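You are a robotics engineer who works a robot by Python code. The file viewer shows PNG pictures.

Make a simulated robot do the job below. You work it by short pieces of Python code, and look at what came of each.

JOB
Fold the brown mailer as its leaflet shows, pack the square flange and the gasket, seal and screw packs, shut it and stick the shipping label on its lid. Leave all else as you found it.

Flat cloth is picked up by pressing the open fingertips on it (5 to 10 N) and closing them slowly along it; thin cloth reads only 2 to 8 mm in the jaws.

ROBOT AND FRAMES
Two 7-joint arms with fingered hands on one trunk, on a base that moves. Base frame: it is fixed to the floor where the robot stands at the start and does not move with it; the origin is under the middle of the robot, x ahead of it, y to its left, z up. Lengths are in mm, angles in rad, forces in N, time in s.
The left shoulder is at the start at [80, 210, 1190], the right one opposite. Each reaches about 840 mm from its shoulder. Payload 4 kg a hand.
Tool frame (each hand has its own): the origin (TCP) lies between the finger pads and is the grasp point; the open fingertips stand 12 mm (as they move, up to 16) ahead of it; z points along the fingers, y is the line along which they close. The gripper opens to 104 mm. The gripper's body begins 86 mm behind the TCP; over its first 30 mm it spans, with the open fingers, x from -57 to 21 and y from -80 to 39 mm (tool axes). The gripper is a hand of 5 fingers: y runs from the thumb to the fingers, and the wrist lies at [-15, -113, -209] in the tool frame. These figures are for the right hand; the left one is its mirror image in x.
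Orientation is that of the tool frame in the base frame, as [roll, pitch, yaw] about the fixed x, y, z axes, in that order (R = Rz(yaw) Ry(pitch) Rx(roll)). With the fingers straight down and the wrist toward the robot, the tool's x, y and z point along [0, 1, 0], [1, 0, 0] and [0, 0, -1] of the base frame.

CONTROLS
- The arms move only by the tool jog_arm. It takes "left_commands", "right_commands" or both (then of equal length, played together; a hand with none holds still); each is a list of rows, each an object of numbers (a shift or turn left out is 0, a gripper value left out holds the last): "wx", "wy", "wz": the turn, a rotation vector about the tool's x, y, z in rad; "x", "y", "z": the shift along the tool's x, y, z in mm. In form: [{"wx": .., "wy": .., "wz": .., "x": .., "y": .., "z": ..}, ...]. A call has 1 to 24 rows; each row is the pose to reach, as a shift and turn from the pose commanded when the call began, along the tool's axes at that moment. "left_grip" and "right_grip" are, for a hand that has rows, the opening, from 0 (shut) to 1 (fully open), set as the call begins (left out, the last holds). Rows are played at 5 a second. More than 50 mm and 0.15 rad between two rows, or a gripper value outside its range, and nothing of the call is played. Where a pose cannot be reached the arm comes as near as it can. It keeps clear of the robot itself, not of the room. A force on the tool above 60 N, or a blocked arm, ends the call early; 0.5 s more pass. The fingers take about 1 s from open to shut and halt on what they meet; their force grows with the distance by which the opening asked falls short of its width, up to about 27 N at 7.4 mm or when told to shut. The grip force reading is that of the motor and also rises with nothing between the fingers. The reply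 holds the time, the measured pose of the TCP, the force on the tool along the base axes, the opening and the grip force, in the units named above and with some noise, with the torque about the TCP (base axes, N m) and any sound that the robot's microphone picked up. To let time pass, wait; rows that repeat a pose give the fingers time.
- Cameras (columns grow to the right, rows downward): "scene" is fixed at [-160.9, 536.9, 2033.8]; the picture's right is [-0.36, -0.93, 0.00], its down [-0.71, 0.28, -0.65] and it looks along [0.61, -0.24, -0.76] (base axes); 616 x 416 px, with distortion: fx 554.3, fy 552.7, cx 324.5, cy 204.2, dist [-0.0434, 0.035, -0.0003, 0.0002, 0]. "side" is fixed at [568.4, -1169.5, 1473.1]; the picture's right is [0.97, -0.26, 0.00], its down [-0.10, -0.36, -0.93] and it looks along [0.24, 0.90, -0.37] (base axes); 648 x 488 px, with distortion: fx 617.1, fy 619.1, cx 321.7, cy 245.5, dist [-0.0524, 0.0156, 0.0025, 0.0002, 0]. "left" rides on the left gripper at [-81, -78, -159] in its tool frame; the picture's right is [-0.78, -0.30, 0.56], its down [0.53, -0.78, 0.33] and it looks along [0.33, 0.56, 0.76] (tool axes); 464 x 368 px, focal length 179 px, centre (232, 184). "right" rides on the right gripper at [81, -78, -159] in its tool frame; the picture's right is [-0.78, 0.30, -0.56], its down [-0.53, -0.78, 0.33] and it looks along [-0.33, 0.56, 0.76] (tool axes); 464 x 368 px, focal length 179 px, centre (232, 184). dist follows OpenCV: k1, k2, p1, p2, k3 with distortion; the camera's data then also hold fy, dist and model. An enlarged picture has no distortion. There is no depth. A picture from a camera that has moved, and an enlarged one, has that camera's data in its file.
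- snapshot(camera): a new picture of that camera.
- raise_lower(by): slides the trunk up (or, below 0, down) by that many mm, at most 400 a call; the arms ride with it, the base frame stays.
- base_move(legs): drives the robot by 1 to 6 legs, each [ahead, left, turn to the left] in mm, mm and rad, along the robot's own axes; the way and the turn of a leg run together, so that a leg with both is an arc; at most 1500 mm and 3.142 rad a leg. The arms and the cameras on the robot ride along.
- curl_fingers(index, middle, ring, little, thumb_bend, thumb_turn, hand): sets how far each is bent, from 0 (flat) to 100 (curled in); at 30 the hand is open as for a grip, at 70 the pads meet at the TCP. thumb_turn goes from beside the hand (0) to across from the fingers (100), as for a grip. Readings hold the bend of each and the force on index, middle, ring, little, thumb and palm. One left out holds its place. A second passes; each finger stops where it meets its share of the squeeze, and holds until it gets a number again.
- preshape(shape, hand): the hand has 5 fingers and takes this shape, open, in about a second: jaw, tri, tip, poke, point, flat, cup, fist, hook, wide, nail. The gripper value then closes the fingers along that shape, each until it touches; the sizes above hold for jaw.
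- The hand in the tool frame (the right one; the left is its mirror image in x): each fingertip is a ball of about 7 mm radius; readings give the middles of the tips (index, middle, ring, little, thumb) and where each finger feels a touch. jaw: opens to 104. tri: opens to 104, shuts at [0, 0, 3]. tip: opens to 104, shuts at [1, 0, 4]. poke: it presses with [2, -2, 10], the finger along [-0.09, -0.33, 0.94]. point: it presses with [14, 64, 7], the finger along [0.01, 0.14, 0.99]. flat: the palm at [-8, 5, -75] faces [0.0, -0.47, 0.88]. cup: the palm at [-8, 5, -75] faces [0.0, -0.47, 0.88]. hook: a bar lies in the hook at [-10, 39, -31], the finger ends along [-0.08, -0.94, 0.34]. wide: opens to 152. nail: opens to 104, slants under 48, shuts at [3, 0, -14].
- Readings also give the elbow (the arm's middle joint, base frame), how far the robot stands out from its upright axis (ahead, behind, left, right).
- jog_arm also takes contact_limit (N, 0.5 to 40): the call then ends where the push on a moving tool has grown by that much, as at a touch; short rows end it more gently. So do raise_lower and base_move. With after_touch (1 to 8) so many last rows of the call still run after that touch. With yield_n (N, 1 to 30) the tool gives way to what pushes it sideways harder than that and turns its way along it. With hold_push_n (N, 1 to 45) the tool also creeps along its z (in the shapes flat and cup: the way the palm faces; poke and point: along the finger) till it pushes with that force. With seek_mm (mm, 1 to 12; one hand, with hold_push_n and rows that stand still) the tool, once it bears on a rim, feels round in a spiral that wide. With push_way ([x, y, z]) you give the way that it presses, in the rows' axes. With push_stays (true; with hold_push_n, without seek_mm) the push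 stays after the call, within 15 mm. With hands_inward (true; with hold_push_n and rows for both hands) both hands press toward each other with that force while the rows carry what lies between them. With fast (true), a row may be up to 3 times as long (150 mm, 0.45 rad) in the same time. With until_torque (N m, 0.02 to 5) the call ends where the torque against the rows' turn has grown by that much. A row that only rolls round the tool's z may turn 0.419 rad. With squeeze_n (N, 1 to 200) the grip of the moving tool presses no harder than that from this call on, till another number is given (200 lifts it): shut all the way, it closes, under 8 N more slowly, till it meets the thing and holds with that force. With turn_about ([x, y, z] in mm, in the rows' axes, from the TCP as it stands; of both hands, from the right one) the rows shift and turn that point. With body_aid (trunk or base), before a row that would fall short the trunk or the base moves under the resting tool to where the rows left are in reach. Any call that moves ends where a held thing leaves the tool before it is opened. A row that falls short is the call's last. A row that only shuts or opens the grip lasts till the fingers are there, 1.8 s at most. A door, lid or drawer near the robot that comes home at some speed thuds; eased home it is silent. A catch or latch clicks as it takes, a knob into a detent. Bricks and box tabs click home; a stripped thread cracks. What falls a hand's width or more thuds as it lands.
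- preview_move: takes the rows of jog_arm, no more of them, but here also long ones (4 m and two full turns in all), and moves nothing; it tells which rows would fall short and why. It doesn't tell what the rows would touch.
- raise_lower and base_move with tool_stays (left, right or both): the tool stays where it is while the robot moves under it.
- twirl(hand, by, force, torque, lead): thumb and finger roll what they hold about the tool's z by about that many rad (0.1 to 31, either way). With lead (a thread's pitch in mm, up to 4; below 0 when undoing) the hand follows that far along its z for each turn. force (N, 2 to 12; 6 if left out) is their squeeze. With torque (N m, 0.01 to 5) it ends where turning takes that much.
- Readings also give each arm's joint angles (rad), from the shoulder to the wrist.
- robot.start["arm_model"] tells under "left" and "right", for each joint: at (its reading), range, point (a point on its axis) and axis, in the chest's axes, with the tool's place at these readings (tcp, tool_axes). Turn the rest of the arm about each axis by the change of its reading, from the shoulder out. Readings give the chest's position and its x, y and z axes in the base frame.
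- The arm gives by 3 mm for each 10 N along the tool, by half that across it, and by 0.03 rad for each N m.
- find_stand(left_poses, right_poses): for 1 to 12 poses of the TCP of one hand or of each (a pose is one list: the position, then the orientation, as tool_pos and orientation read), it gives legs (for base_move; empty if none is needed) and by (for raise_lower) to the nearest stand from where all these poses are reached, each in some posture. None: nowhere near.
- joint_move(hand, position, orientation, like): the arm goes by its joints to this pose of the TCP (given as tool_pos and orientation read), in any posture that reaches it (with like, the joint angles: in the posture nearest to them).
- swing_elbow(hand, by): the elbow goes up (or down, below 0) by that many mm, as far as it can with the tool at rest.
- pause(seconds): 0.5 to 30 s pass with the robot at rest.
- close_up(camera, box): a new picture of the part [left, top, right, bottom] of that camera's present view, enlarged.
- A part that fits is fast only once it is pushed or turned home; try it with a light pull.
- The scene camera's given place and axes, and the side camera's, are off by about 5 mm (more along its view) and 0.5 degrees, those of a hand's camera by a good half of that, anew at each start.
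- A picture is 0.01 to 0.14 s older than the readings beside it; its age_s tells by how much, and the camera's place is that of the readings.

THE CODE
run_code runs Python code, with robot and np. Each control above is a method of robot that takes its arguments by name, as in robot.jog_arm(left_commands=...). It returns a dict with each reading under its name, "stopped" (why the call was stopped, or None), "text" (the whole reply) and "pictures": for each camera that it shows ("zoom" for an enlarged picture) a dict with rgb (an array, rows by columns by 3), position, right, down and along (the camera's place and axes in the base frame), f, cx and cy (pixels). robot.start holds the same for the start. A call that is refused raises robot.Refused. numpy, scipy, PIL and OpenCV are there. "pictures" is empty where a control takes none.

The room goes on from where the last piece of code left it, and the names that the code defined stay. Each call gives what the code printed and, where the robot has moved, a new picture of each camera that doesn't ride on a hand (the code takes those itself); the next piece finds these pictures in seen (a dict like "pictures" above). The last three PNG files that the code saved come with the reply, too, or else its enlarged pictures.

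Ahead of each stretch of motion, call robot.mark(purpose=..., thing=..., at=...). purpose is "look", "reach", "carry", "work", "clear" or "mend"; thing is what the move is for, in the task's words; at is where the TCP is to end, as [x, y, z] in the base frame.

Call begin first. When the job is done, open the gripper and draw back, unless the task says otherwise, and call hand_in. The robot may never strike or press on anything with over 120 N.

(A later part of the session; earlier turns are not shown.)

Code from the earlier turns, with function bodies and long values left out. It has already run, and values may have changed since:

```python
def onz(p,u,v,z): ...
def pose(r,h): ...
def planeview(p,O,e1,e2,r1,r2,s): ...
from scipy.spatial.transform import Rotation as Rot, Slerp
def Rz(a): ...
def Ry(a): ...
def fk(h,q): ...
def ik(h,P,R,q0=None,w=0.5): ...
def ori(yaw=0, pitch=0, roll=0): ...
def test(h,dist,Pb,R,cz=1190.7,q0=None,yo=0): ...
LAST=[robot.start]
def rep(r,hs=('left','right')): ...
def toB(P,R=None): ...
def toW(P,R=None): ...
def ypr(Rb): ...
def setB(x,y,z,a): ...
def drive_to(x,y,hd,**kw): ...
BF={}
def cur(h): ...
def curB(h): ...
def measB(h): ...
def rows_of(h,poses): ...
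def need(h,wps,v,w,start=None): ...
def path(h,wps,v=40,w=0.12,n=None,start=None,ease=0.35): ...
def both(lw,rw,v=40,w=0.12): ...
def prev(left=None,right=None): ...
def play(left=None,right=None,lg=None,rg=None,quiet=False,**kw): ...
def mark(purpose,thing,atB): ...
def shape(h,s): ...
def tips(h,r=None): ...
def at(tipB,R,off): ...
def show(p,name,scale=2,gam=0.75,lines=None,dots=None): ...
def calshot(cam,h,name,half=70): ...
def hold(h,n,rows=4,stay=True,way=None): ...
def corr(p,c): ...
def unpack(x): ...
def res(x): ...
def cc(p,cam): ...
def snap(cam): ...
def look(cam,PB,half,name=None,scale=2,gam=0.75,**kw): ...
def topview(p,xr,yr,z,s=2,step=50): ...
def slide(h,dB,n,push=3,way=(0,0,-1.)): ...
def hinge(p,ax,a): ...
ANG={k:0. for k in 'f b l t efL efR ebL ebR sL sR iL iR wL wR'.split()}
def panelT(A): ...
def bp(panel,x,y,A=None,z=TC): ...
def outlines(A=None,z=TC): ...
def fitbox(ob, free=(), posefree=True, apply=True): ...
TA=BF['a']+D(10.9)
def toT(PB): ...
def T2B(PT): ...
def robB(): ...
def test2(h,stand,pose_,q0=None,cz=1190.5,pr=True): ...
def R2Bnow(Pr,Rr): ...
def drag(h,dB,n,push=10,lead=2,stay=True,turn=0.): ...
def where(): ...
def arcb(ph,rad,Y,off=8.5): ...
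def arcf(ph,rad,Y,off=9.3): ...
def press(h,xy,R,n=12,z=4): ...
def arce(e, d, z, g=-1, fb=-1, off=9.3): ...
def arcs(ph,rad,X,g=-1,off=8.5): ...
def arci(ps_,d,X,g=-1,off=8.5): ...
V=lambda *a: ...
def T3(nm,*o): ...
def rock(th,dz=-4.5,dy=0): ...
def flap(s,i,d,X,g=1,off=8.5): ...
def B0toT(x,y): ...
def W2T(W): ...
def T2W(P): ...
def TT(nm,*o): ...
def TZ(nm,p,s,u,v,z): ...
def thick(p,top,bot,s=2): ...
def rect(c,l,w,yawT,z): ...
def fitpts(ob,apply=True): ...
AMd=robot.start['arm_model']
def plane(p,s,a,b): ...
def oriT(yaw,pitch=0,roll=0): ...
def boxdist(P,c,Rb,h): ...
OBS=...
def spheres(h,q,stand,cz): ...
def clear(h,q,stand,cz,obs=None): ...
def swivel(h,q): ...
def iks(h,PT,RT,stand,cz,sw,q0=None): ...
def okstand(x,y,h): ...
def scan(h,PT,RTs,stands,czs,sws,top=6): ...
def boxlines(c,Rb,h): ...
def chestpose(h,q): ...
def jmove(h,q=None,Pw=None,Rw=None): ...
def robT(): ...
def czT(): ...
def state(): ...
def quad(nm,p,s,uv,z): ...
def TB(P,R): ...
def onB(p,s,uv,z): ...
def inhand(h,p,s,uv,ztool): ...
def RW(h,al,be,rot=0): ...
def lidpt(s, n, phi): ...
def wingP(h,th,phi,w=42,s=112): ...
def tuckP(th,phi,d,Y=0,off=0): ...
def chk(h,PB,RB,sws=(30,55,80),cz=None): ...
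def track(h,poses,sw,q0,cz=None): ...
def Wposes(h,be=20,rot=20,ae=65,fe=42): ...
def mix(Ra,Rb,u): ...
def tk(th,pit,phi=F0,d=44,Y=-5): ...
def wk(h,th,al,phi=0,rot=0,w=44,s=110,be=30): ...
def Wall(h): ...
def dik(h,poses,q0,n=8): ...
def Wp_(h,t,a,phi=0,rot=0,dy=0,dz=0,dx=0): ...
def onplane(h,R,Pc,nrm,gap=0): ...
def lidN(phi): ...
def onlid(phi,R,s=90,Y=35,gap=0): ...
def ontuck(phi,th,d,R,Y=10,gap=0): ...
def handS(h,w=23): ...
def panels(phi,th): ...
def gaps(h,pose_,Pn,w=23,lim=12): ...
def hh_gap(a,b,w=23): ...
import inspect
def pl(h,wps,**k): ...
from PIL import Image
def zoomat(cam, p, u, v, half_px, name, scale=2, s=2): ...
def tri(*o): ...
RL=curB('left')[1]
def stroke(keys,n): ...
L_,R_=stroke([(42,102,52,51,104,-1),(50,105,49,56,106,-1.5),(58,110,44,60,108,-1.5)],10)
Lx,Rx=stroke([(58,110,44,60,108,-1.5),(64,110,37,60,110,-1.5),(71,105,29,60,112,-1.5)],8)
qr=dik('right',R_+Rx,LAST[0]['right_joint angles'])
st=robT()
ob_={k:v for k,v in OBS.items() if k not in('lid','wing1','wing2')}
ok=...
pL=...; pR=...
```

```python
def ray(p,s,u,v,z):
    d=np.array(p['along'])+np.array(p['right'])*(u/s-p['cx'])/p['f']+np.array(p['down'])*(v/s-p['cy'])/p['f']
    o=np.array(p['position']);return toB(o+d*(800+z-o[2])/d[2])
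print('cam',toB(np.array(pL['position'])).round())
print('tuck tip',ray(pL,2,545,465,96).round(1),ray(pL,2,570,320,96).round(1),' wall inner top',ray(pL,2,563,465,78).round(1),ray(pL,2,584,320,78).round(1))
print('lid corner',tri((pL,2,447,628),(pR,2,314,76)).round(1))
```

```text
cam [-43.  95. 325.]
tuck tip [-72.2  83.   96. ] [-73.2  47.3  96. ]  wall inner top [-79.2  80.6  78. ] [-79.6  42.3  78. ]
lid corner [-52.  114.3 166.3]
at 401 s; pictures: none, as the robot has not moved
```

```python
Lx,Rx=stroke([(58,110,44,60,108,-1.5),(64.5,110,36,60,110,-1.5),(71,105,27,60,112,-1.5)],7)
mark('work','lid of the mailer',Lx[-1][0])
r=play(left=Lx,right=Rx,contact_limit=8)
pR=look('right',V(-50,0,90),200,'a.png',scale=2)
pL=look('left',V(-50,80,100),120,'b.png',scale=2)
```

```text
Traceback (most recent call last):
  File "code232", line 1, in <module>
    Lx,Rx=stroke([(58,110,44,60,108,-1.5),(64.5,110,36,60,110,-1.5),(71,105,27,60,112,-1.5)],7)
          ~~~~~~^^^^^^^^^^^^^^^^^^^^^^^^^^^^^^^^^^^^^^^^^^^^^^^^^^^^^^^^^^^^^^^^^^^^^^^^^^^^^^^
  File "code229", line 5, in stroke
    L.append(onlid(phi,RL,s,28,gap=g));R_.append(ontuck(phi,th,d,ori(0,pit,0),12,gap=-2))
                                                                 ~~~^^^^^^^^^
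TypeError: 'list' object is not callable
at 401 s; pictures: none, as the robot has not moved
```

```python
import types
def Rx(a): return Rot.from_rotvec([a,0,0]).as_matrix()
mine={'tri','ray','pl','stroke','zoomat','A','o','a','b','c','ob','ob2','st','seq','q','RL','WP','LS','RS','LE','Lx','im','lw','rw','lp','rp','Pn','K','k','v','e','ok','Q','R','P','r','s','d','th','phi','p','m','hh','Rb'}
G=globals()
def names(co):
    s=set(co.co_names)
    for c_ in co.co_consts:
        if isinstance(c_,types.CodeType): s|=names(c_)
    return s
for k_,f_ in list(G.items()):
    if isinstance(f_,types.FunctionType) and f_.__globals__ is G:
        u_=names(f_.__code__)&(mine|{'Rx'})
        if u_: print(k_,u_)
print(Rz(0.1).round(3),Ry(0.1).round(3) if 'Ry' in G else None)
print(np.round(ypr(ori(0,60,0)),1),np.round(ypr(ori(-62,17,70)),1),ori(0,0,0).round(2),np.round(ypr(curB('right')[1]),1))
```

```text
onz {'ray'}
ori {'Rx'}
T3 {'tri'}
rock {'Rx'}
TT {'tri'}
plane {'ray'}
inhand {'ray'}
stroke {'RL'}
[[ 0.99 -0.1   0.  ]
 [ 0.1   0.99  0.  ]
 [ 0.    0.    1.  ]] [[ 0.99  0.    0.1 ]
 [ 0.    1.    0.  ]
 [-0.1   0.    0.99]]
[ 0. 60.  0.] [-62.  17.  70.] [[ 0.  1.  0.]
 [ 1.  0.  0.]
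 [ 0.  0. -1.]] [ 0. 60. -0.]
at 401 s; pictures: none, as the robot has not moved
```

```python
triB=tri;rayB=ray
L_,R_=stroke([(58,110,44,60,108,-1.5),(64.5,110,36,60,110,-1.5),(71,105,27,60,112,-1.5)],7)
print([p[0].round(0).tolist() for p in R_],curB('right')[0].round(0))
assert np.linalg.norm(R_[0][0]-curB('right')[0])<6
mark('work','lid of the mailer',L_[-1][0])
r=play(left=L_,right=R_,contact_limit=8)
pR=look('right',V(-50,0,90),200,'a.png',scale=2)
pL=look('left',V(-50,80,100),120,'b.png',scale=2)
```

```text
[[-76.0, 12.0, 113.0], [-77.0, 12.0, 111.0], [-77.0, 12.0, 108.0], [-79.0, 12.0, 106.0], [-80.0, 12.0, 104.0], [-82.0, 12.0, 102.0], [-83.0, 12.0, 99.0]] [-75.  12. 116.]
t 402.6 stopped: None
  left B [-26.4  29.9 127.3] ypr [-54.9  -0.1 -29.9] F [2.4 1.  3.2] w 0.3 gf 27.1 ff [0.0, 0.0, 0.0, 0.0, 0.0, 0.0]
  right B [-84.5  10.4 101.9] ypr [-0.1 59.9  0.3] F [-2.5  0.2 -0.5] w 0.0 gf 27.6 ff [0.0, 0.0, 0.0, 0.0, 0.0, 0.1]
at 403 s; pictures: scene, side, a.png, b.png
```

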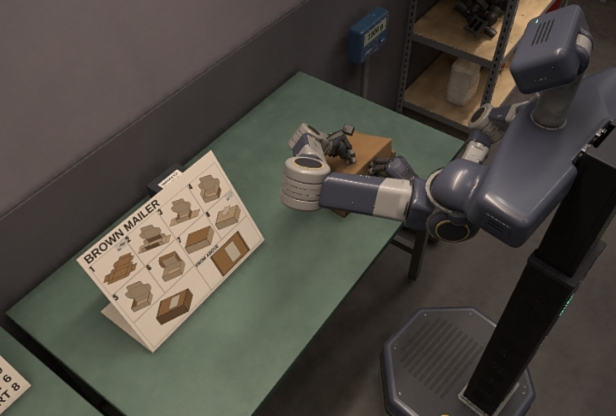

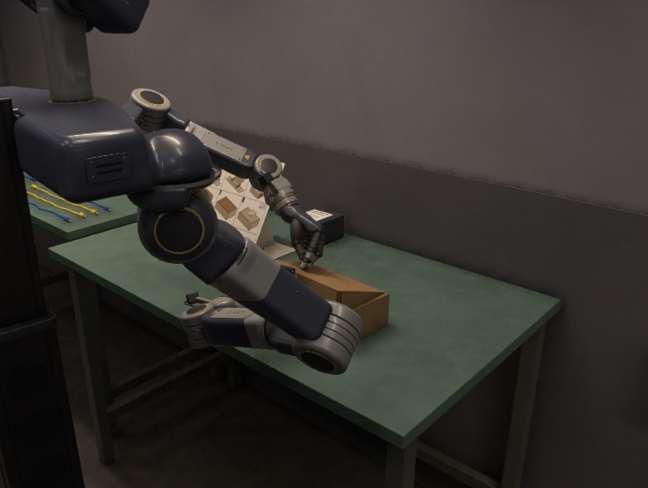

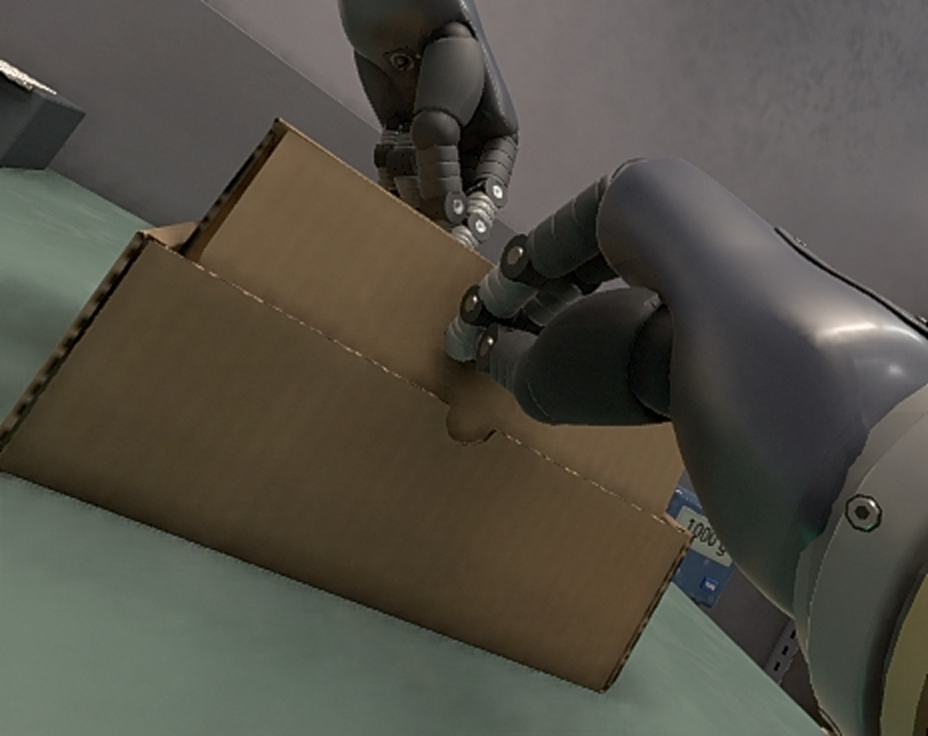

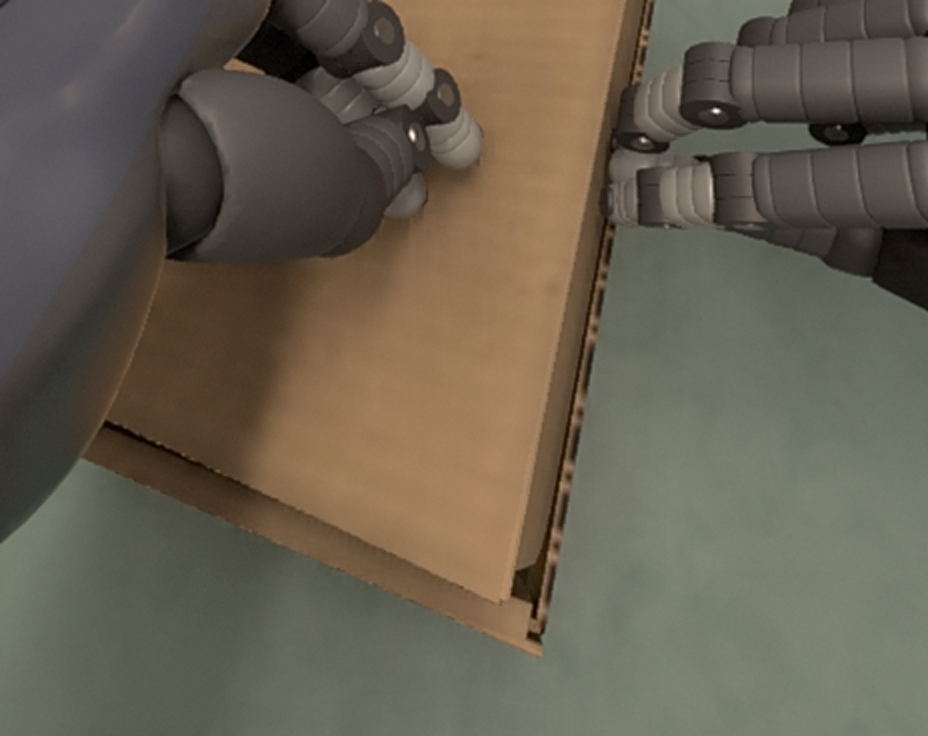

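```python
r0=curB('right')
ph=np.linspace(71,94,11)[1:]
L_=[onlid(p_,RL,112+(p_-71)*0.3,28,gap=-1.5) for p_ in ph]
u=np.linspace(0,1,11)[1:]
R_=[(r0[0]+V(-48,0,14)*x,r0[1]) for x in u]
print(L_[-1][0].round(1))
mark('work','lid of the mailer',L_[-1][0])
r=play(left=L_,right=R_,contact_limit=14)
print(r['text'][:300])
pR=look('right',V(-50,0,70),200,'a.png',scale=2)
pL=look('left',V(-20,50,80),150,'b.png',scale=2)
pD=look('side',V(0,0,60),200,'c.png',scale=2)
```

```text
[-48.6  29.8  85.1]
t 405.3 stopped: None
  left B [-48.1  31.9  86.7] ypr [-55.   -0.  -30.1] F [ 1.  -0.6  5.7] w 0.3 gf 26.8 ff [0.0, 8.1, 0.1, 0.0, 0.0, 0.0]
  right B [-132.    10.4  115.5] ypr [-0.1 59.9  0.3] F [-0.4 -0.  -0.1] w 0.0 gf 27.1 ff [0.0, 0.0, 0.0, 0.0, 0.0, 0.0]
time_s: 405.3
left_tool_pos: [836.7, 40.2, 886.7]
left_orientation: [-3.141, 0.525, 1.136]
left_force: [1.1, 0.0, 5.7]
left_torque: [0.09, 0.03, -0.04]
left_grip_width: 0.3
left_grip_force: 26.8
left_shape: tri
left_bend: [72.0, 76.0, 100.0, 100.0, 75.0, 100.0]
left_finger forces: [0.0, 8.1, 0.1, 0.
at 405 s; pictures: scene, side, a.png, b.png, c.png
```

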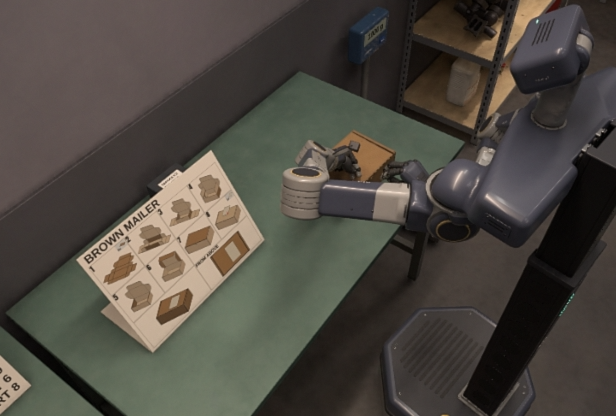

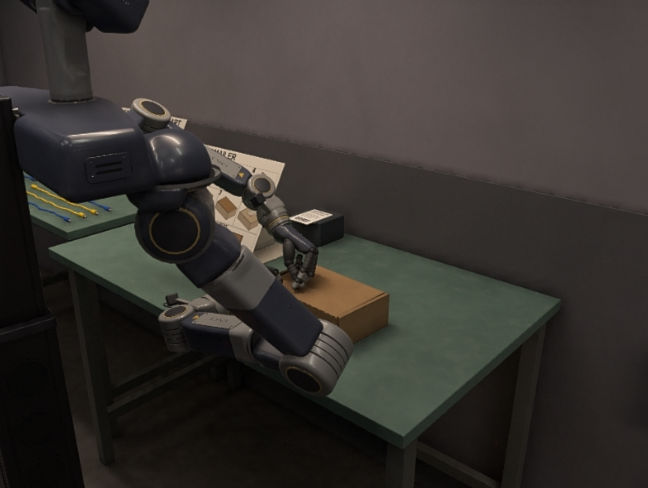

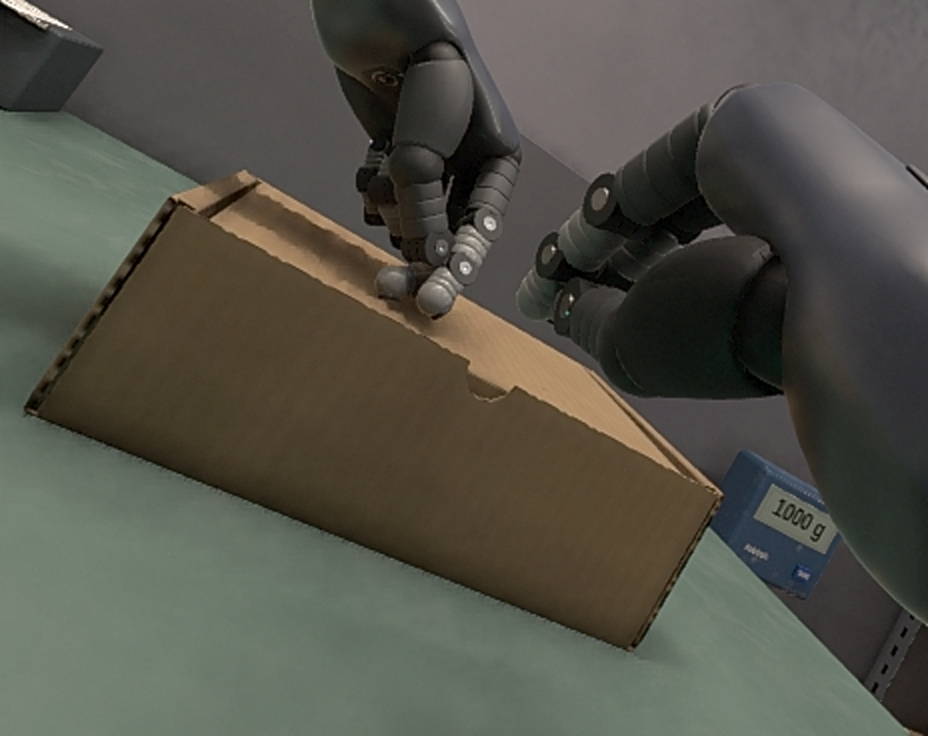

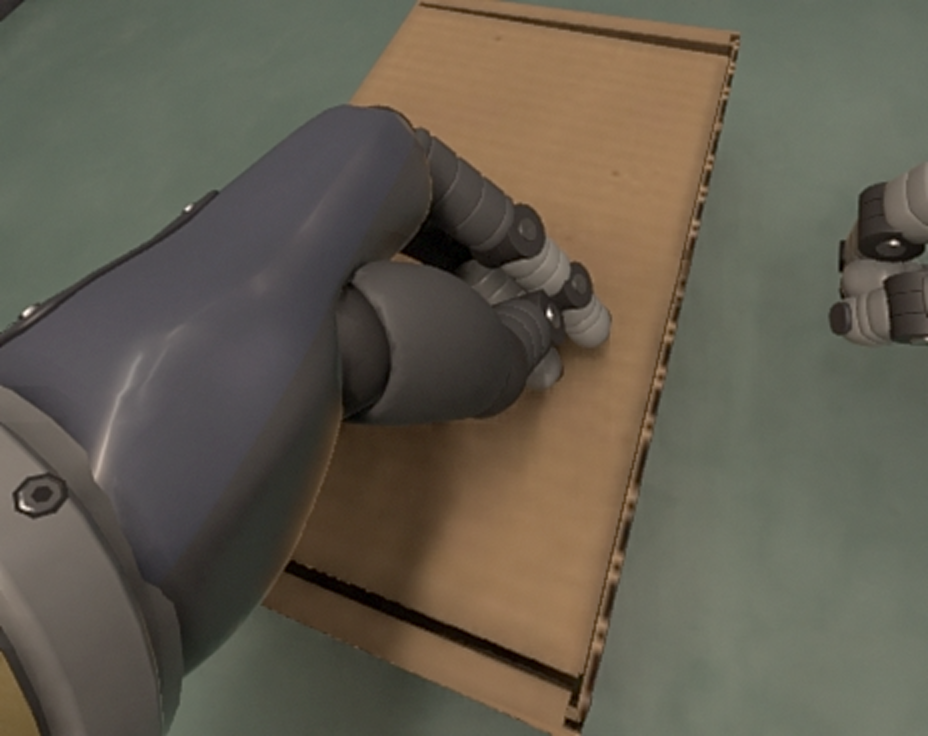

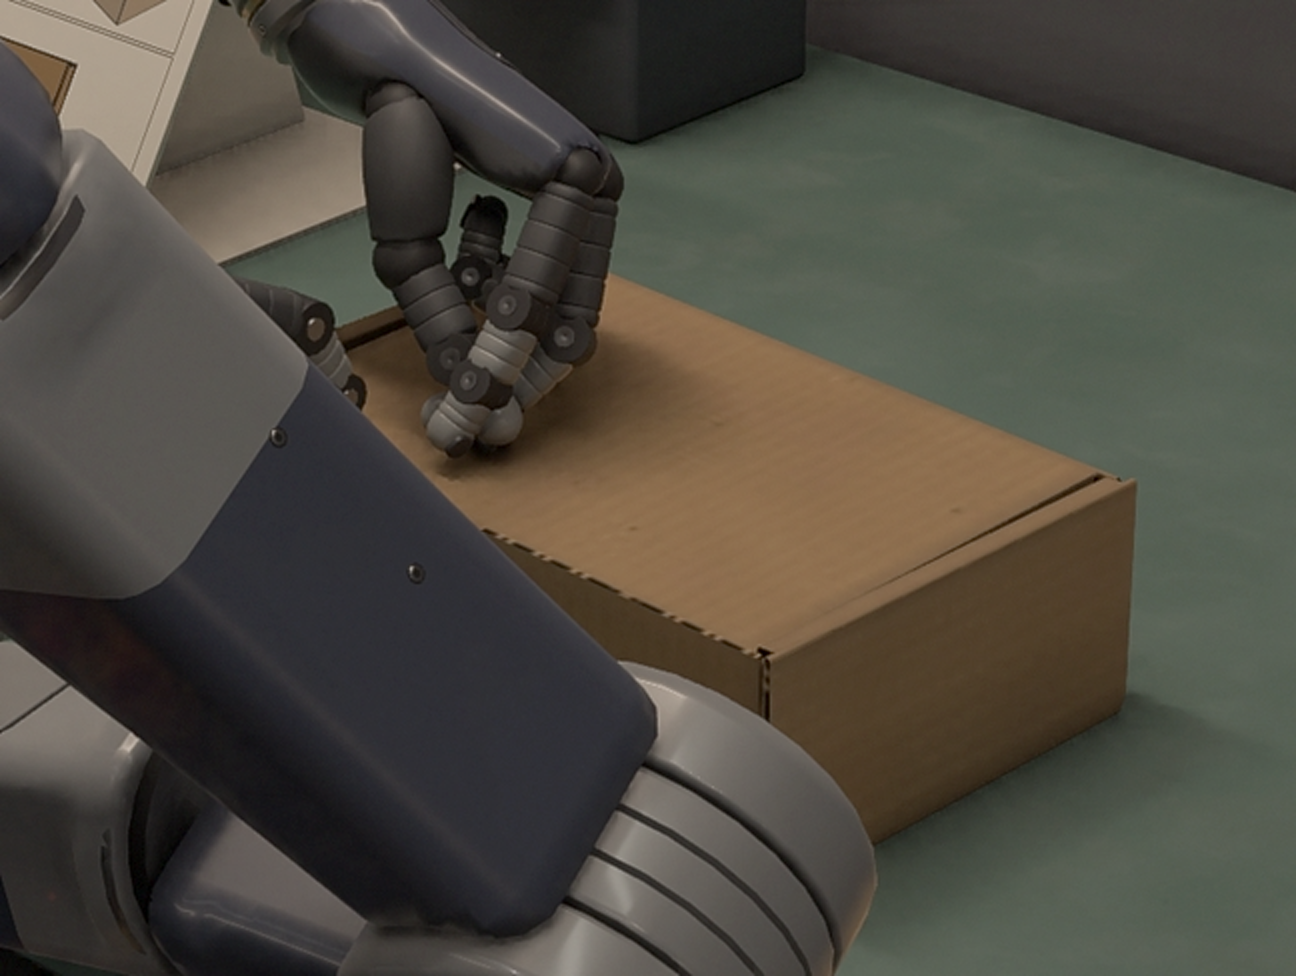

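```python
t_=r['text'];print([l for l in t_.split('\n') if 'sound' in l.lower() or 'click' in l.lower()])
def lookT(cam,PT,half,name,scale=2,**k): return look(cam,toB(T2W(np.array(PT,float))),half,name,scale=scale,**k)
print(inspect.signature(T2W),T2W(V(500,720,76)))
z1=robot.close_up(camera='scene',box=[165,190,275,290])['pictures']['zoom']
Image.fromarray(z1['rgb']).resize((z1['rgb'].shape[1]*2,z1['rgb'].shape[0]*2),Image.LANCZOS).save('a.png')
pDisp=lookT('side',(560,720,70),110,'b.png')
pDr=lookT('right',(560,720,70),130,'c.png')
```

```text
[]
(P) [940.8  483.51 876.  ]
at 405 s; pictures: a.png, b.png, c.png
```

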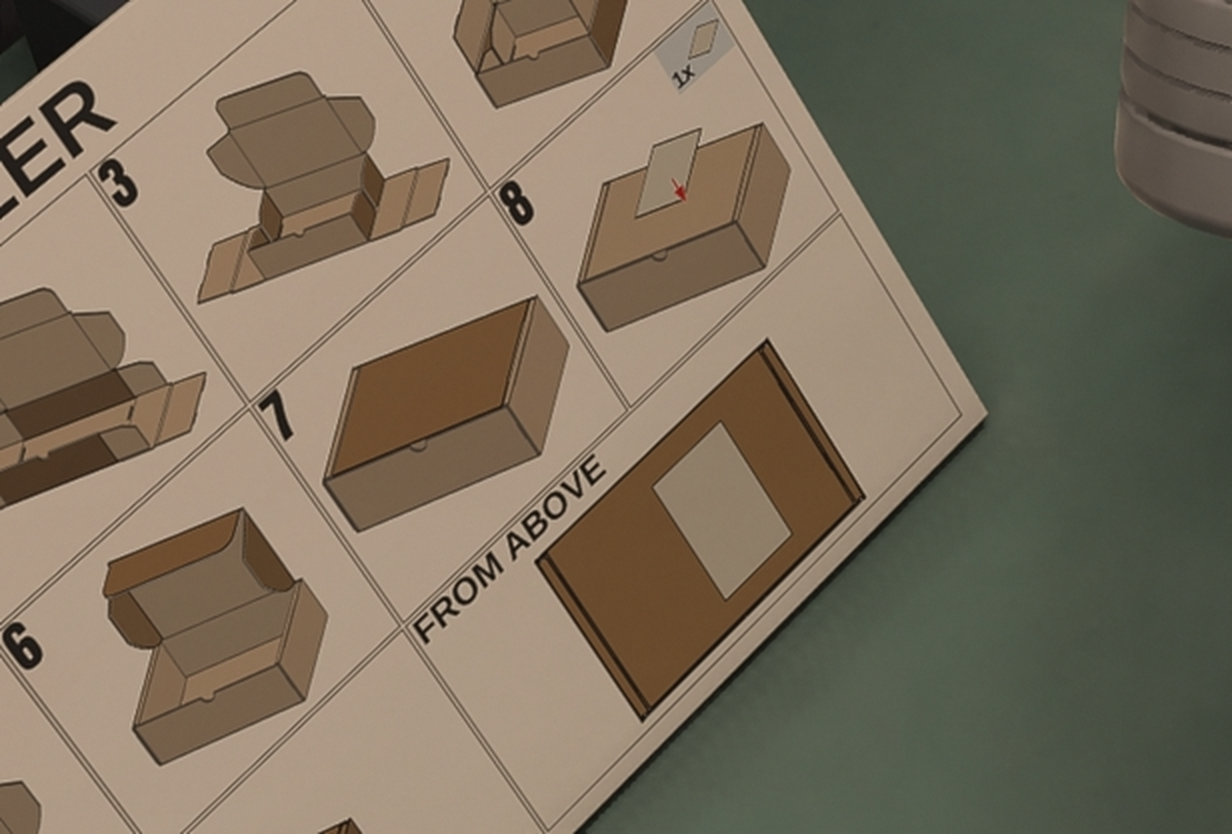

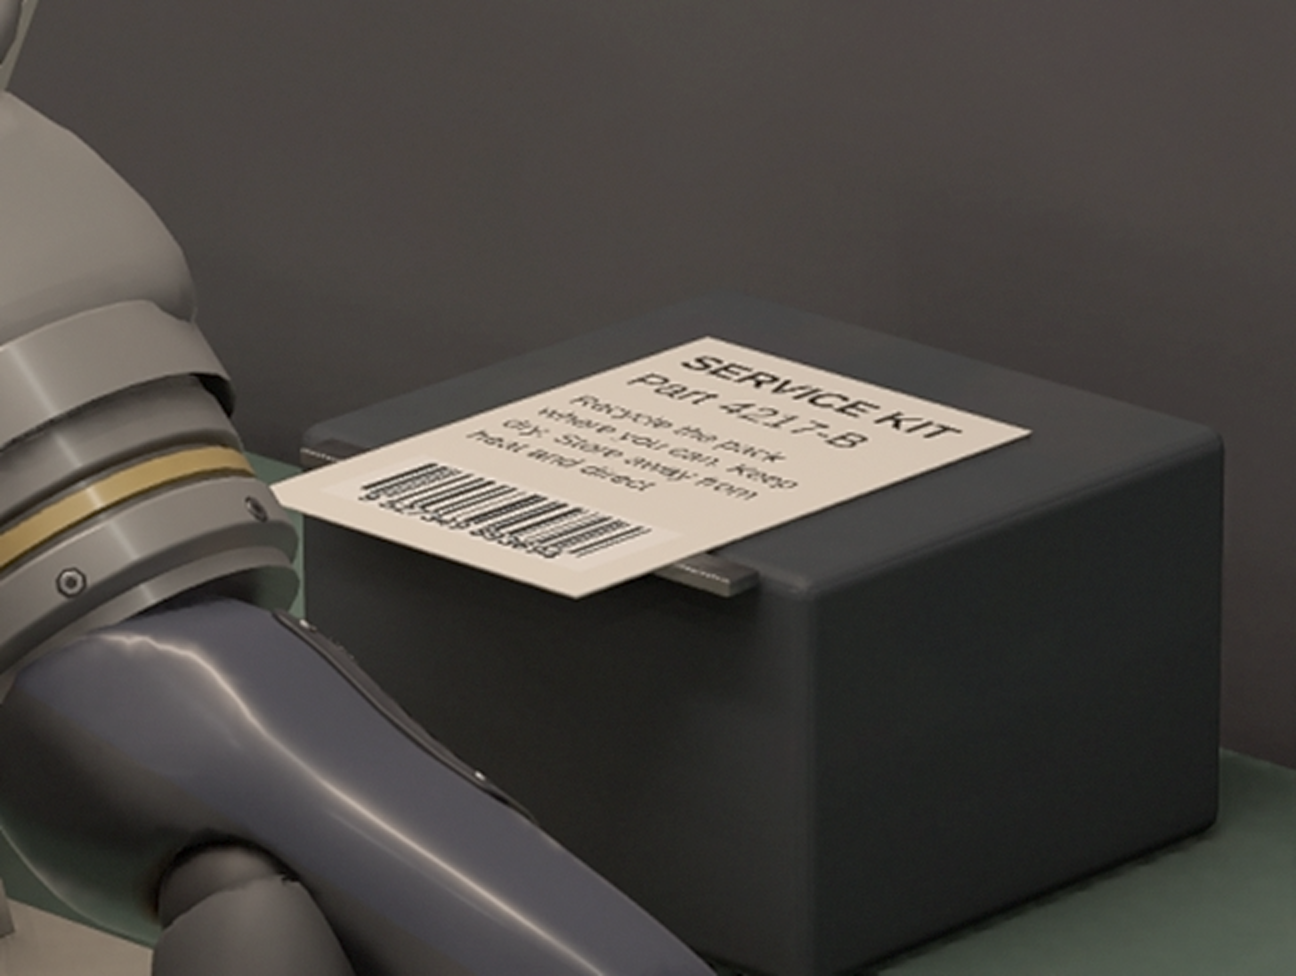

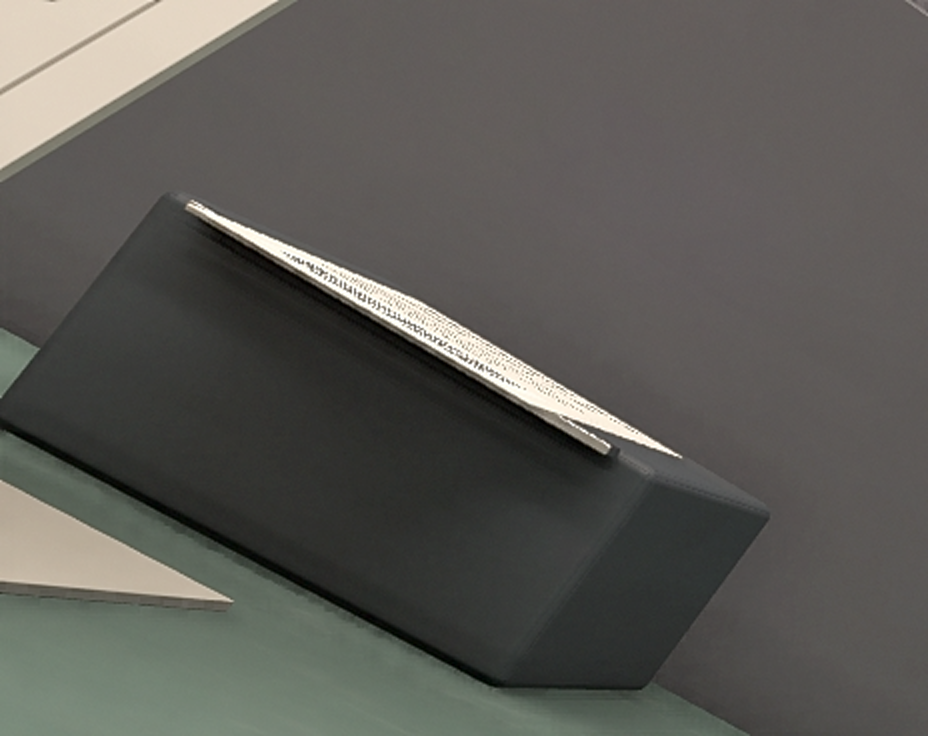

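```python
import cv2
H=cv2.getPerspectiveTransform(np.float32([(535,562),(768,340),(866,497),(642,722)]),np.float32([(80,126.3),(80,-126.3),(-80,-126.3),(-80,126.3)]))
lc=cv2.perspectiveTransform(np.float32([[(653,487),(722,420),(792,534),(726,601)]]),H)[0];print(lc.round(1),lc.mean(0).round(1))
def triT(*o): return W2T(toW(triB(*o)))
def rayT(p,s,u,v,z): return W2T(toW(rayB(p,s,u,v,z)))
print('near right',triT((pDisp,2,577,598),(pDr,2,530,407)).round(1))
print('far right',triT((pDisp,2,1032,432),(pDr,2,683,457)).round(1))
print('bar right',triT((pDisp,2,727,583),(pDr,2,610,448)).round(1))
print('body foot',triT((pDisp,2,1215,822),(pDr,2,645,687)).round(1))
for z in (74,76,78):
    print(z,[rayT(pDisp,2,u,v,z).round(1)[:2].tolist() for u,v in ((577,598),(1032,432),(708,337),(727,583),(301,450))])
print('cam right',W2T(np.array(pDr['position'])).round())
print('box',toT(V(0,0,0)).round(1),np.degrees(BF['a']-TA))
```

```text
[[ 57.1  17.5]
 [ 57.5 -58.7]
 [-56.5 -56.9]
 [-57.3  18.2]] [  0.2 -20. ]
near right [500.6 683.1  75.5]
far right [614.5 682.5  75.9]
bar right [524.7 671.7  74.6]
body foot [639.  660.5   3. ]
74 [[503.7, 686.0], [618.0, 685.1], [619.2, 761.3], [525.6, 672.5], [527.2, 772.0]]
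76 [[499.6, 682.2], [613.5, 681.3], [614.8, 757.3], [521.5, 668.8], [523.1, 767.9]]
78 [[495.5, 678.4], [609.1, 677.5], [610.3, 753.2], [517.3, 665.0], [518.9, 763.8]]
cam right [-93. 484. 127.]
box [215.  372.7   0. ] -3.3516863175556963
at 405 s; pictures: none, as the robot has not moved
```

```python
for k in ('lid','wing1','wing2'): OBS.pop(k,None)
OBS['box']=(toT(V(0,0,40)),Rz(BF['a']-TA),V(80,126.5,40))
print({k:(np.round(v[0]).tolist(),np.round(v[2]).tolist()) for k,v in OBS.items()})
YAW=40
PK=V(510,705,75.6);RK=ori(YAW,90,180);print(RK.round(2))
def placeB(t,dz=0):
    Rt=Ry(np.radians(t));far=V(57,-35.5,80.3+dz)
    return far+Rt@V(-104.5,0,0),Rt@RK
for t in (14,17,20,23): print(t,placeB(t)[0].round(1),gaps('right',placeB(t),{'box':(V(0,0,40),np.eye(3),V(80,126.5,40))},w=0,lim=30),gaps('right',placeB(t),{'box':(V(0,0,40),np.eye(3),V(80,126.5,40))},w=8,lim=30))
PPl,RPl=placeB(20);PPlT=toT(PPl);RPlT=Rz(BF['a']-TA)@RPl
print(np.array(LAST[0]['right_joint angles']).round(2))
seeds=[[0.3,0.8,-1.5,1.0,-0.5,-1.0,-1.2],[0.3,0.8,-1.5,1.0,1.0,-1.0,-1.8]]
for stand in ((-180,520,0),(-180,560,0),(-150,500,0),(-150,520,15),(-200,500,20)):
  for cz in (400,480,560):
    for sw in (30,60):
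        out=[]
        for PT,RT in ((PK,RK),(PPlT,RPlT)):
            q,e=min([iks('right',PT,RT,stand,cz,sw,q0=s_) for s_ in seeds],key=lambda x:round(x[1]))
            out.append((round(e),q.round(1).tolist(),{k:v for k,v in clear('right',q,stand,cz).items() if v<30 and k not in('disp/hand','box/hand')}))
        if out[0][0]<3: print(stand,cz,sw,*out)
```

```text
{'leaf': ([359.0, 905.0, 132.0], [153.0, 213.0, 3.0]), 'disp': ([571.0, 721.0, 38.0], [72.0, 60.0, 39.0]), 'wall': ([743.0, 900.0, 300.0], [50.0, 2000.0, 1000.0]), 'sign': ([526.0, 1528.0, 142.0], [95.0, 200.0, 147.0]), 'table': ([340.0, 900.0, -20.0], [340.0, 2000.0, 20.0]), 'gusL': ([437.0, 1030.0, 115.0], [118.0, 3.0, 3.0]), 'gusR': ([437.0, 778.0, 115.0], [118.0, 3.0, 3.0]), 'box': ([215.0, 373.0, 40.0], [80.0, 126.0, 40.0])}
[[ 0.64  0.   -0.77]
 [-0.77  0.   -0.64]
 [ 0.    1.    0.  ]]
14 [-44.4 -35.5 105.6] {'box': (-60, 18)} {'box': (-60, 18)}
17 [-42.9 -35.5 110.9] {'box': (-63, 18)} {'box': (-63, 18)}
20 [-41.2 -35.5 116. ] {'box': (-62, 18)} {'box': (-62, 18)}
23 [-39.2 -35.5 121.1] {'box': (-59, 18)} {'box': (-59, 18)}
[ 0.53  0.65 -2.34  1.83 -1.2  -1.75  1.76]
at 405 s; pictures: none, as the robot has not moved
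```

```python
def RF(yaw):
    a_=np.radians(yaw);return np.array([[np.sin(a_),-np.cos(a_),0],[0,0,-1],[np.cos(a_),np.sin(a_),0]]).T
RK=RF(40);print(np.linalg.det(RK))
BX={'box':(V(0,0,40),np.eye(3),V(80,126.5,40))}
for t in (14,17,20,23): print(t,placeB(t)[0].round(1),gaps('right',placeB(t),BX,w=0,lim=30),gaps('right',placeB(t),BX,w=8,lim=30))
PPl,RPl=placeB(20);PPlT=toT(PPl);RPlT=Rz(BF['a']-TA)@RPl
for stand in ((-180,520,0),(-180,560,0),(-150,500,0),(-150,520,15),(-200,500,20)):
  for cz in (400,480,560):
    for sw in (30,60):
        out=[]
        for PT,RT in ((PK,RK),(PPlT,RPlT)):
            q,e=min([iks('right',PT,RT,stand,cz,sw,q0=s_) for s_ in seeds],key=lambda x:round(x[1]))
            out.append((round(e),q.round(1).tolist(),{k:v for k,v in clear('right',q,stand,cz).items() if v<30 and k not in('disp/hand','box/hand')}))
        if out[0][0]<3: print(stand,cz,sw,*out)
```

```text
0.9999999999999998
14 [-44.4 -35.5 105.6] {'box': (-9, 2)} {'box': (-11, 2)}
17 [-42.9 -35.5 110.9] {'box': (-2, 2)} {'box': (-4, 2)}
20 [-41.2 -35.5 116. ] {'box': (5, 2)} {'box': (3, 2)}
23 [-39.2 -35.5 121.1] {'box': (12, 2)} {'box': (10, 2)}
(-180, 520, 0) 400 60 (0, [-0.3, 1.0, -1.2, 0.6, 0.7, -0.4, -2.9], {'leaf/hand': 22, 'leaf/l7': 29}) (24, [1.8, 1.0, -2.1, 2.4, 1.0, -1.1, -3.0], {})
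(-180, 560, 0) 400 60 (0, [-0.1, 1.0, -1.2, 0.8, 0.7, -0.5, -2.9], {'leaf/hand': 22, 'leaf/l7': 29}) (42, [1.9, 1.0, -2.0, 2.4, 1.0, -1.1, -3.0], {})
(-150, 500, 0) 400 30 (0, [-0.4, 0.9, -0.6, 0.7, 0.3, -0.6, -3.0], {'leaf/hand': 22, 'leaf/l7': 29}) (44, [1.9, 0.6, -2.0, 2.5, 0.8, -1.5, -3.0], {})
(-150, 500, 0) 400 60 (0, [-0.3, 1.0, -1.2, 0.7, 0.6, -0.5, -2.6], {'leaf/hand': 22, 'leaf/l7': 29}) (21, [1.9, 1.0, -2.1, 2.4, 0.9, -1.1, -3.0], {})
(-150, 500, 0) 480 60 (0, [-0.4, 1.0, -1.1, 0.4, 0.7, -0.2, -2.8], {'leaf/hand': 22, 'leaf/l7': 29}) (28, [1.9, 1.0, -2.4, 2.2, 0.7, -0.8, -3.0], {})
(-150, 520, 15) 400 30 (0, [0.1, 0.7, -0.8, 1.1, 0.3, -0.7, -2.9], {'leaf/hand': 22, 'leaf/l7': 29, 'box/upper': 25, 'box/elbow': 13}) (88, [1.9, 0.6, -1.5, 2.5, 1.1, -2.0, -3.0], {})
(-150, 520, 15) 400 60 (0, [0.3, 0.9, -1.4, 1.1, 0.4, -0.6, -2.5], {'leaf/hand': 22, 'leaf/l7': 29}) (83, [1.9, 1.2, -2.1, 2.6, 0.8, -1.3, -2.6], {})
(-150, 520, 15) 480 30 (0, [0.0, 0.6, -0.8, 0.9, 0.2, -0.5, -2.9], {'leaf/hand': 22, 'leaf/l7': 29}) (111, [1.9, 0.9, -2.6, 2.4, 0.2, -1.3, -2.3], {})
(-150, 520, 15) 480 60 (0, [0.2, 0.8, -1.4, 0.9, 0.2, -0.4, -2.4], {'leaf/hand': 22, 'leaf/l7': 29}) (86, [1.9, 1.1, -2.6, 2.4, 0.3, -1.0, -2.3], {})
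(-150, 520, 15) 560 30 (0, [-0.1, 0.7, -0.7, 0.5, 0.3, -0.2, -2.9], {'leaf/hand': 22, 'leaf/l7': 29}) (119, [1.9, 0.9, -2.6, 2.1, 0.3, -1.1, -2.5], {})
(-150, 520, 15) 560 60 (0, [-0.0, 0.8, -1.3, 0.5, -0.1, -0.1, -2.1], {'leaf/hand': 22, 'leaf/l7': 29}) (90, [1.9, 1.0, -2.6, 2.1, 0.4, -0.8, -2.6], {})
(-200, 500, 20) 400 30 (0, [0.1, 0.8, -0.7, 1.0, 0.3, -0.7, -3.0], {'leaf/hand': 22, 'leaf/l7': 29, 'box/elbow': 29}) (78, [1.9, 0.5, -1.4, 2.4, 1.0, -2.0, -3.0], {})
(-200, 500, 20) 400 60 (0, [0.3, 1.0, -1.3, 1.0, 0.5, -0.6, -2.6], {'leaf/hand': 22, 'leaf/l7': 29}) (75, [1.9, 1.1, -1.9, 2.5, 0.9, -1.3, -2.6], {})
(-200, 500, 20) 480 30 (1, [0.0, 0.7, -0.7, 0.7, 0.3, -0.4, -3.0], {'leaf/hand': 22, 'leaf/l7': 28}) (108, [1.9, 0.9, -2.6, 2.4, 0.1, -1.2, -2.2], {})
(-200, 500, 20) 480 60 (0, [0.2, 0.9, -1.3, 0.7, 0.4, -0.3, -2.6], {'leaf/hand': 22, 'leaf/l7': 29}) (80, [1.9, 1.1, -2.4, 2.3, 0.4, -0.9, -2.4], {})
(-200, 500, 20) 560 30 (0, [-0.2, 0.9, -0.5, 0.1, -1.1, 0.1, -1.6], {'leaf/hand': 22, 'leaf/l7': 29}) (112, [1.9, 0.9, -2.6, 2.1, 0.1, -1.0, -2.3], {})
(-200, 500, 20) 560 60 (0, [-0.2, 0.9, -1.1, 0.1, -0.5, 0.1, -1.7], {'leaf/hand': 22, 'leaf/l7': 29}) (81, [1.9, 1.0, -2.6, 2.0, 0.3, -0.7, -2.4], {})
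at 405 s; pictures: none, as the robot has not moved
```

```python
lo,hi=np.array(AMd['right']['range']).T
def marg(q): return np.minimum(q-lo,hi-q).min()
def best(h,PT,RT,stand,cz,sw,sd=None):
    sd=sd or [[0.3,0.9,-1.3,1.0,0.5,-0.6,-2.5],[1.0,1.0,-1.6,1.8,0.8,-1.0,-2.5]]
    q,e=min([iks(h,PT,RT,stand,cz,sw,q0=s_) for s_ in sd],key=lambda x:round(x[1]))
    return q,e,{k:v for k,v in clear(h,q,stand,cz).items() if v<35 and k not in('disp/hand','box/hand')}
print('RIGHT place')
for stand in ((-308,446,-8),(-350,480,0),(-400,500,0),(-400,450,0),(-350,450,15),(-420,450,15),(-330,560,-15)):
  for cz in (400,480):
    for sw in (50,70,90):
        q,e,c=best('right',PPlT,RPlT,stand,cz,sw)
        if e<3: print(stand,cz,sw,q.round(2).tolist(),'m %.2f'%marg(q),c)
print('LEFT pick')
for stand in ((-308,446,-8),(-270,440,-8),(-270,380,0),(-250,300,10)):
  for cz in (330,400):
    for sw in (20,50,80):
        q,e,c=best('left',PK,RK,stand,cz,sw)
        if e<3: print(stand,cz,sw,q.round(2).tolist(),'m %.2f'%marg(q),c)
print('LEFT place')
for stand in ((-308,446,-8),(-330,380,0),(-350,300,10),(-350,200,20),(-300,100,30)):
  for cz in (400,):
    for sw in (20,50,80):
        q,e,c=best('left',PPlT,RPlT,stand,cz,sw)
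        if e<3: print(stand,cz,sw,q.round(2).tolist(),'m %.2f'%marg(q),c)
```

```text
RIGHT place
(-308, 446, -8) 400 50 [0.9, 0.8, -1.48, 1.86, 0.97, -1.16, -3.0] m 0.00 {}
(-308, 446, -8) 400 70 [0.9, 1.08, -1.69, 1.86, 1.1, -0.92, -2.84] m 0.16 {}
(-308, 446, -8) 400 90 [0.83, 1.35, -1.88, 1.86, 1.2, -0.67, -2.69] m 0.32 {}
(-308, 446, -8) 480 70 [0.92, 0.96, -1.85, 1.71, 1.01, -0.75, -2.93] m 0.07 {}
(-308, 446, -8) 480 90 [0.81, 1.2, -2.03, 1.71, 1.06, -0.52, -2.71] m 0.29 {}
(-350, 480, 0) 400 90 [1.08, 1.35, -1.86, 1.8, 1.39, -0.67, -2.94] m 0.06 {}
(-350, 480, 0) 480 90 [1.05, 1.2, -2.0, 1.66, 1.28, -0.53, -3.0] m 0.00 {}
(-400, 450, 0) 400 70 [0.91, 1.11, -1.57, 1.62, 1.24, -0.92, -3.0] m 0.00 {}
(-400, 450, 0) 400 90 [0.88, 1.35, -1.8, 1.62, 1.44, -0.68, -2.94] m 0.06 {}
(-400, 450, 0) 480 90 [0.84, 1.21, -1.93, 1.48, 1.36, -0.53, -3.0] m 0.00 {}
(-350, 450, 15) 400 70 [1.54, 1.07, -1.77, 1.99, 1.14, -0.93, -2.96] m 0.04 {}
(-350, 450, 15) 400 90 [1.46, 1.35, -1.93, 1.99, 1.23, -0.66, -2.81] m 0.19 {}
(-350, 450, 15) 480 90 [1.44, 1.2, -2.11, 1.83, 1.08, -0.51, -2.85] m 0.15 {}
(-420, 450, 15) 400 90 [1.29, 1.35, -1.84, 1.73, 1.43, -0.68, -2.98] m 0.03 {}
LEFT pick
(-308, 446, -8) 330 20 [0.05, 1.17, -0.37, 0.33, -0.5, -1.0, -1.94] m 0.30 {'leaf/cam': 12}
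(-308, 446, -8) 330 50 [0.13, 1.22, -0.91, 0.33, -0.04, -1.02, -1.84] m 0.30 {'leaf/cam': 12}
(-308, 446, -8) 330 80 [0.16, 1.3, -1.44, 0.33, 0.42, -1.0, -1.74] m 0.30 {'leaf/cam': 12}
(-270, 440, -8) 330 20 [0.14, 0.97, -0.41, 0.72, -0.46, -1.15, -2.03] m 0.68 {'leaf/cam': 12}
(-270, 440, -8) 330 50 [0.3, 1.09, -0.99, 0.72, -0.05, -1.2, -1.84] m 0.68 {'leaf/cam': 12}
(-270, 440, -8) 330 80 [0.36, 1.26, -1.5, 0.72, 0.37, -1.17, -1.64] m 0.68 {'leaf/cam': 12}
(-270, 440, -8) 400 20 [0.1, 0.95, -0.4, 0.52, -0.55, -0.99, -1.87] m 0.48 {'leaf/cam': 12}
(-270, 440, -8) 400 50 [0.22, 1.03, -0.98, 0.52, -0.12, -1.03, -1.72] m 0.48 {'leaf/cam': 12}
(-270, 440, -8) 400 80 [0.27, 1.16, -1.5, 0.52, 0.3, -1.02, -1.57] m 0.48 {'leaf/cam': 12}
(-270, 380, 0) 330 20 [0.04, 1.08, -0.38, 0.51, -0.45, -1.0, -2.06] m 0.47 {'leaf/cam': 12}
(-270, 380, 0) 330 50 [0.16, 1.16, -0.94, 0.51, -0.02, -1.03, -1.91] m 0.47 {'leaf/cam': 12}
(-270, 380, 0) 330 80 [0.21, 1.28, -1.47, 0.51, 0.41, -1.01, -1.76] m 0.48 {'leaf/cam': 12}
(-270, 380, 0) 400 20 [-0.01, 1.1, -0.37, 0.22, -0.58, -0.8, -1.86] m 0.19 {'leaf/cam': 12}
(-270, 380, 0) 400 50 [0.04, 1.13, -0.91, 0.22, -0.11, -0.82, -1.78] m 0.19 {'leaf/cam': 12}
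(-270, 380, 0) 400 80 [0.06, 1.19, -1.44, 0.22, 0.36, -0.81, -1.7] m 0.19 {'leaf/cam': 12}
(-250, 300, 10) 330 20 [-0.05, 1.19, -0.37, 0.29, -0.42, -0.82, -2.12] m 0.25 {'leaf/cam': 12}
(-250, 300, 10) 330 50 [0.01, 1.24, -0.91, 0.29, 0.04, -0.83, -2.02] m 0.25 {'leaf/cam': 12}
(-250, 300, 10) 330 80 [0.04, 1.3, -1.43, 0.29, 0.49, -0.81, -1.92] m 0.25 {'leaf/cam': 12}
LEFT place
(-308, 446, -8) 400 20 [-0.72, 0.94, -0.42, 0.85, -0.32, -2.0, -1.63] m 0.00 {}
(-308, 446, -8) 400 50 [-0.53, 1.08, -1.01, 0.84, 0.26, -2.01, -1.39] m 0.00 {}
(-308, 446, -8) 400 80 [-0.46, 1.28, -1.51, 0.85, 0.82, -1.9, -1.2] m 0.11 {}
(-330, 380, 0) 400 20 [-0.69, 0.88, -0.44, 0.95, -0.34, -1.96, -1.76] m 0.05 {}
(-330, 380, 0) 400 50 [-0.48, 1.04, -1.03, 0.95, 0.22, -1.97, -1.51] m 0.03 {}
(-330, 380, 0) 400 80 [-0.41, 1.27, -1.53, 0.95, 0.77, -1.86, -1.29] m 0.15 {}
(-350, 300, 10) 400 20 [-0.67, 0.85, -0.45, 1.01, -0.36, -1.87, -1.91] m 0.14 {}
(-350, 300, 10) 400 50 [-0.44, 1.02, -1.05, 1.01, 0.18, -1.89, -1.65] m 0.12 {}
(-350, 300, 10) 400 80 [-0.36, 1.26, -1.54, 1.01, 0.71, -1.78, -1.42] m 0.22 {}
(-350, 200, 20) 400 20 [-0.59, 0.78, -0.49, 1.14, -0.35, -1.79, -2.09] m 0.22 {}
(-350, 200, 20) 400 50 [-0.33, 0.98, -1.09, 1.14, 0.16, -1.82, -1.81] m 0.19 {}
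(-350, 200, 20) 400 80 [-0.26, 1.25, -1.57, 1.14, 0.65, -1.71, -1.54] m 0.30 {}
(-300, 100, 30) 400 20 [-0.45, 0.64, -0.57, 1.39, -0.33, -1.76, -2.27] m 0.25 {}
(-300, 100, 30) 400 50 [-0.14, 0.9, -1.2, 1.39, 0.14, -1.79, -1.93] m 0.22 {}
(-300, 100, 30) 400 80 [-0.09, 1.23, -1.63, 1.39, 0.6, -1.67, -1.62] m 0.34 {}
at 405 s; pictures: none, as the robot has not moved
```

```python
l0=curB('left')
L_=[(l0[0]+V(0,dy,dz),l0[1]) for dy,dz in ((0,5),(1,13),(4,26),(10,42),(16,55))]
mark('clear','lid of the mailer',L_[-1][0])
r=play(left=L_)
pR=look('right',V(-50,0,70),200,'a.png',scale=2)
pD=look('side',V(0,0,60),200,'b.png',scale=2)
```

```text
t 406.8 stopped: None
  left B [-49.8  47.5 139. ] ypr [-54.9  -0.  -30.1] F [ 0.7 -0.2  0.3] w 0.3 gf 27.0 ff [0.0, 0.0, 0.0, 0.0, 0.1, 0.0]
at 409 s; pictures: scene, side, a.png, b.png
```

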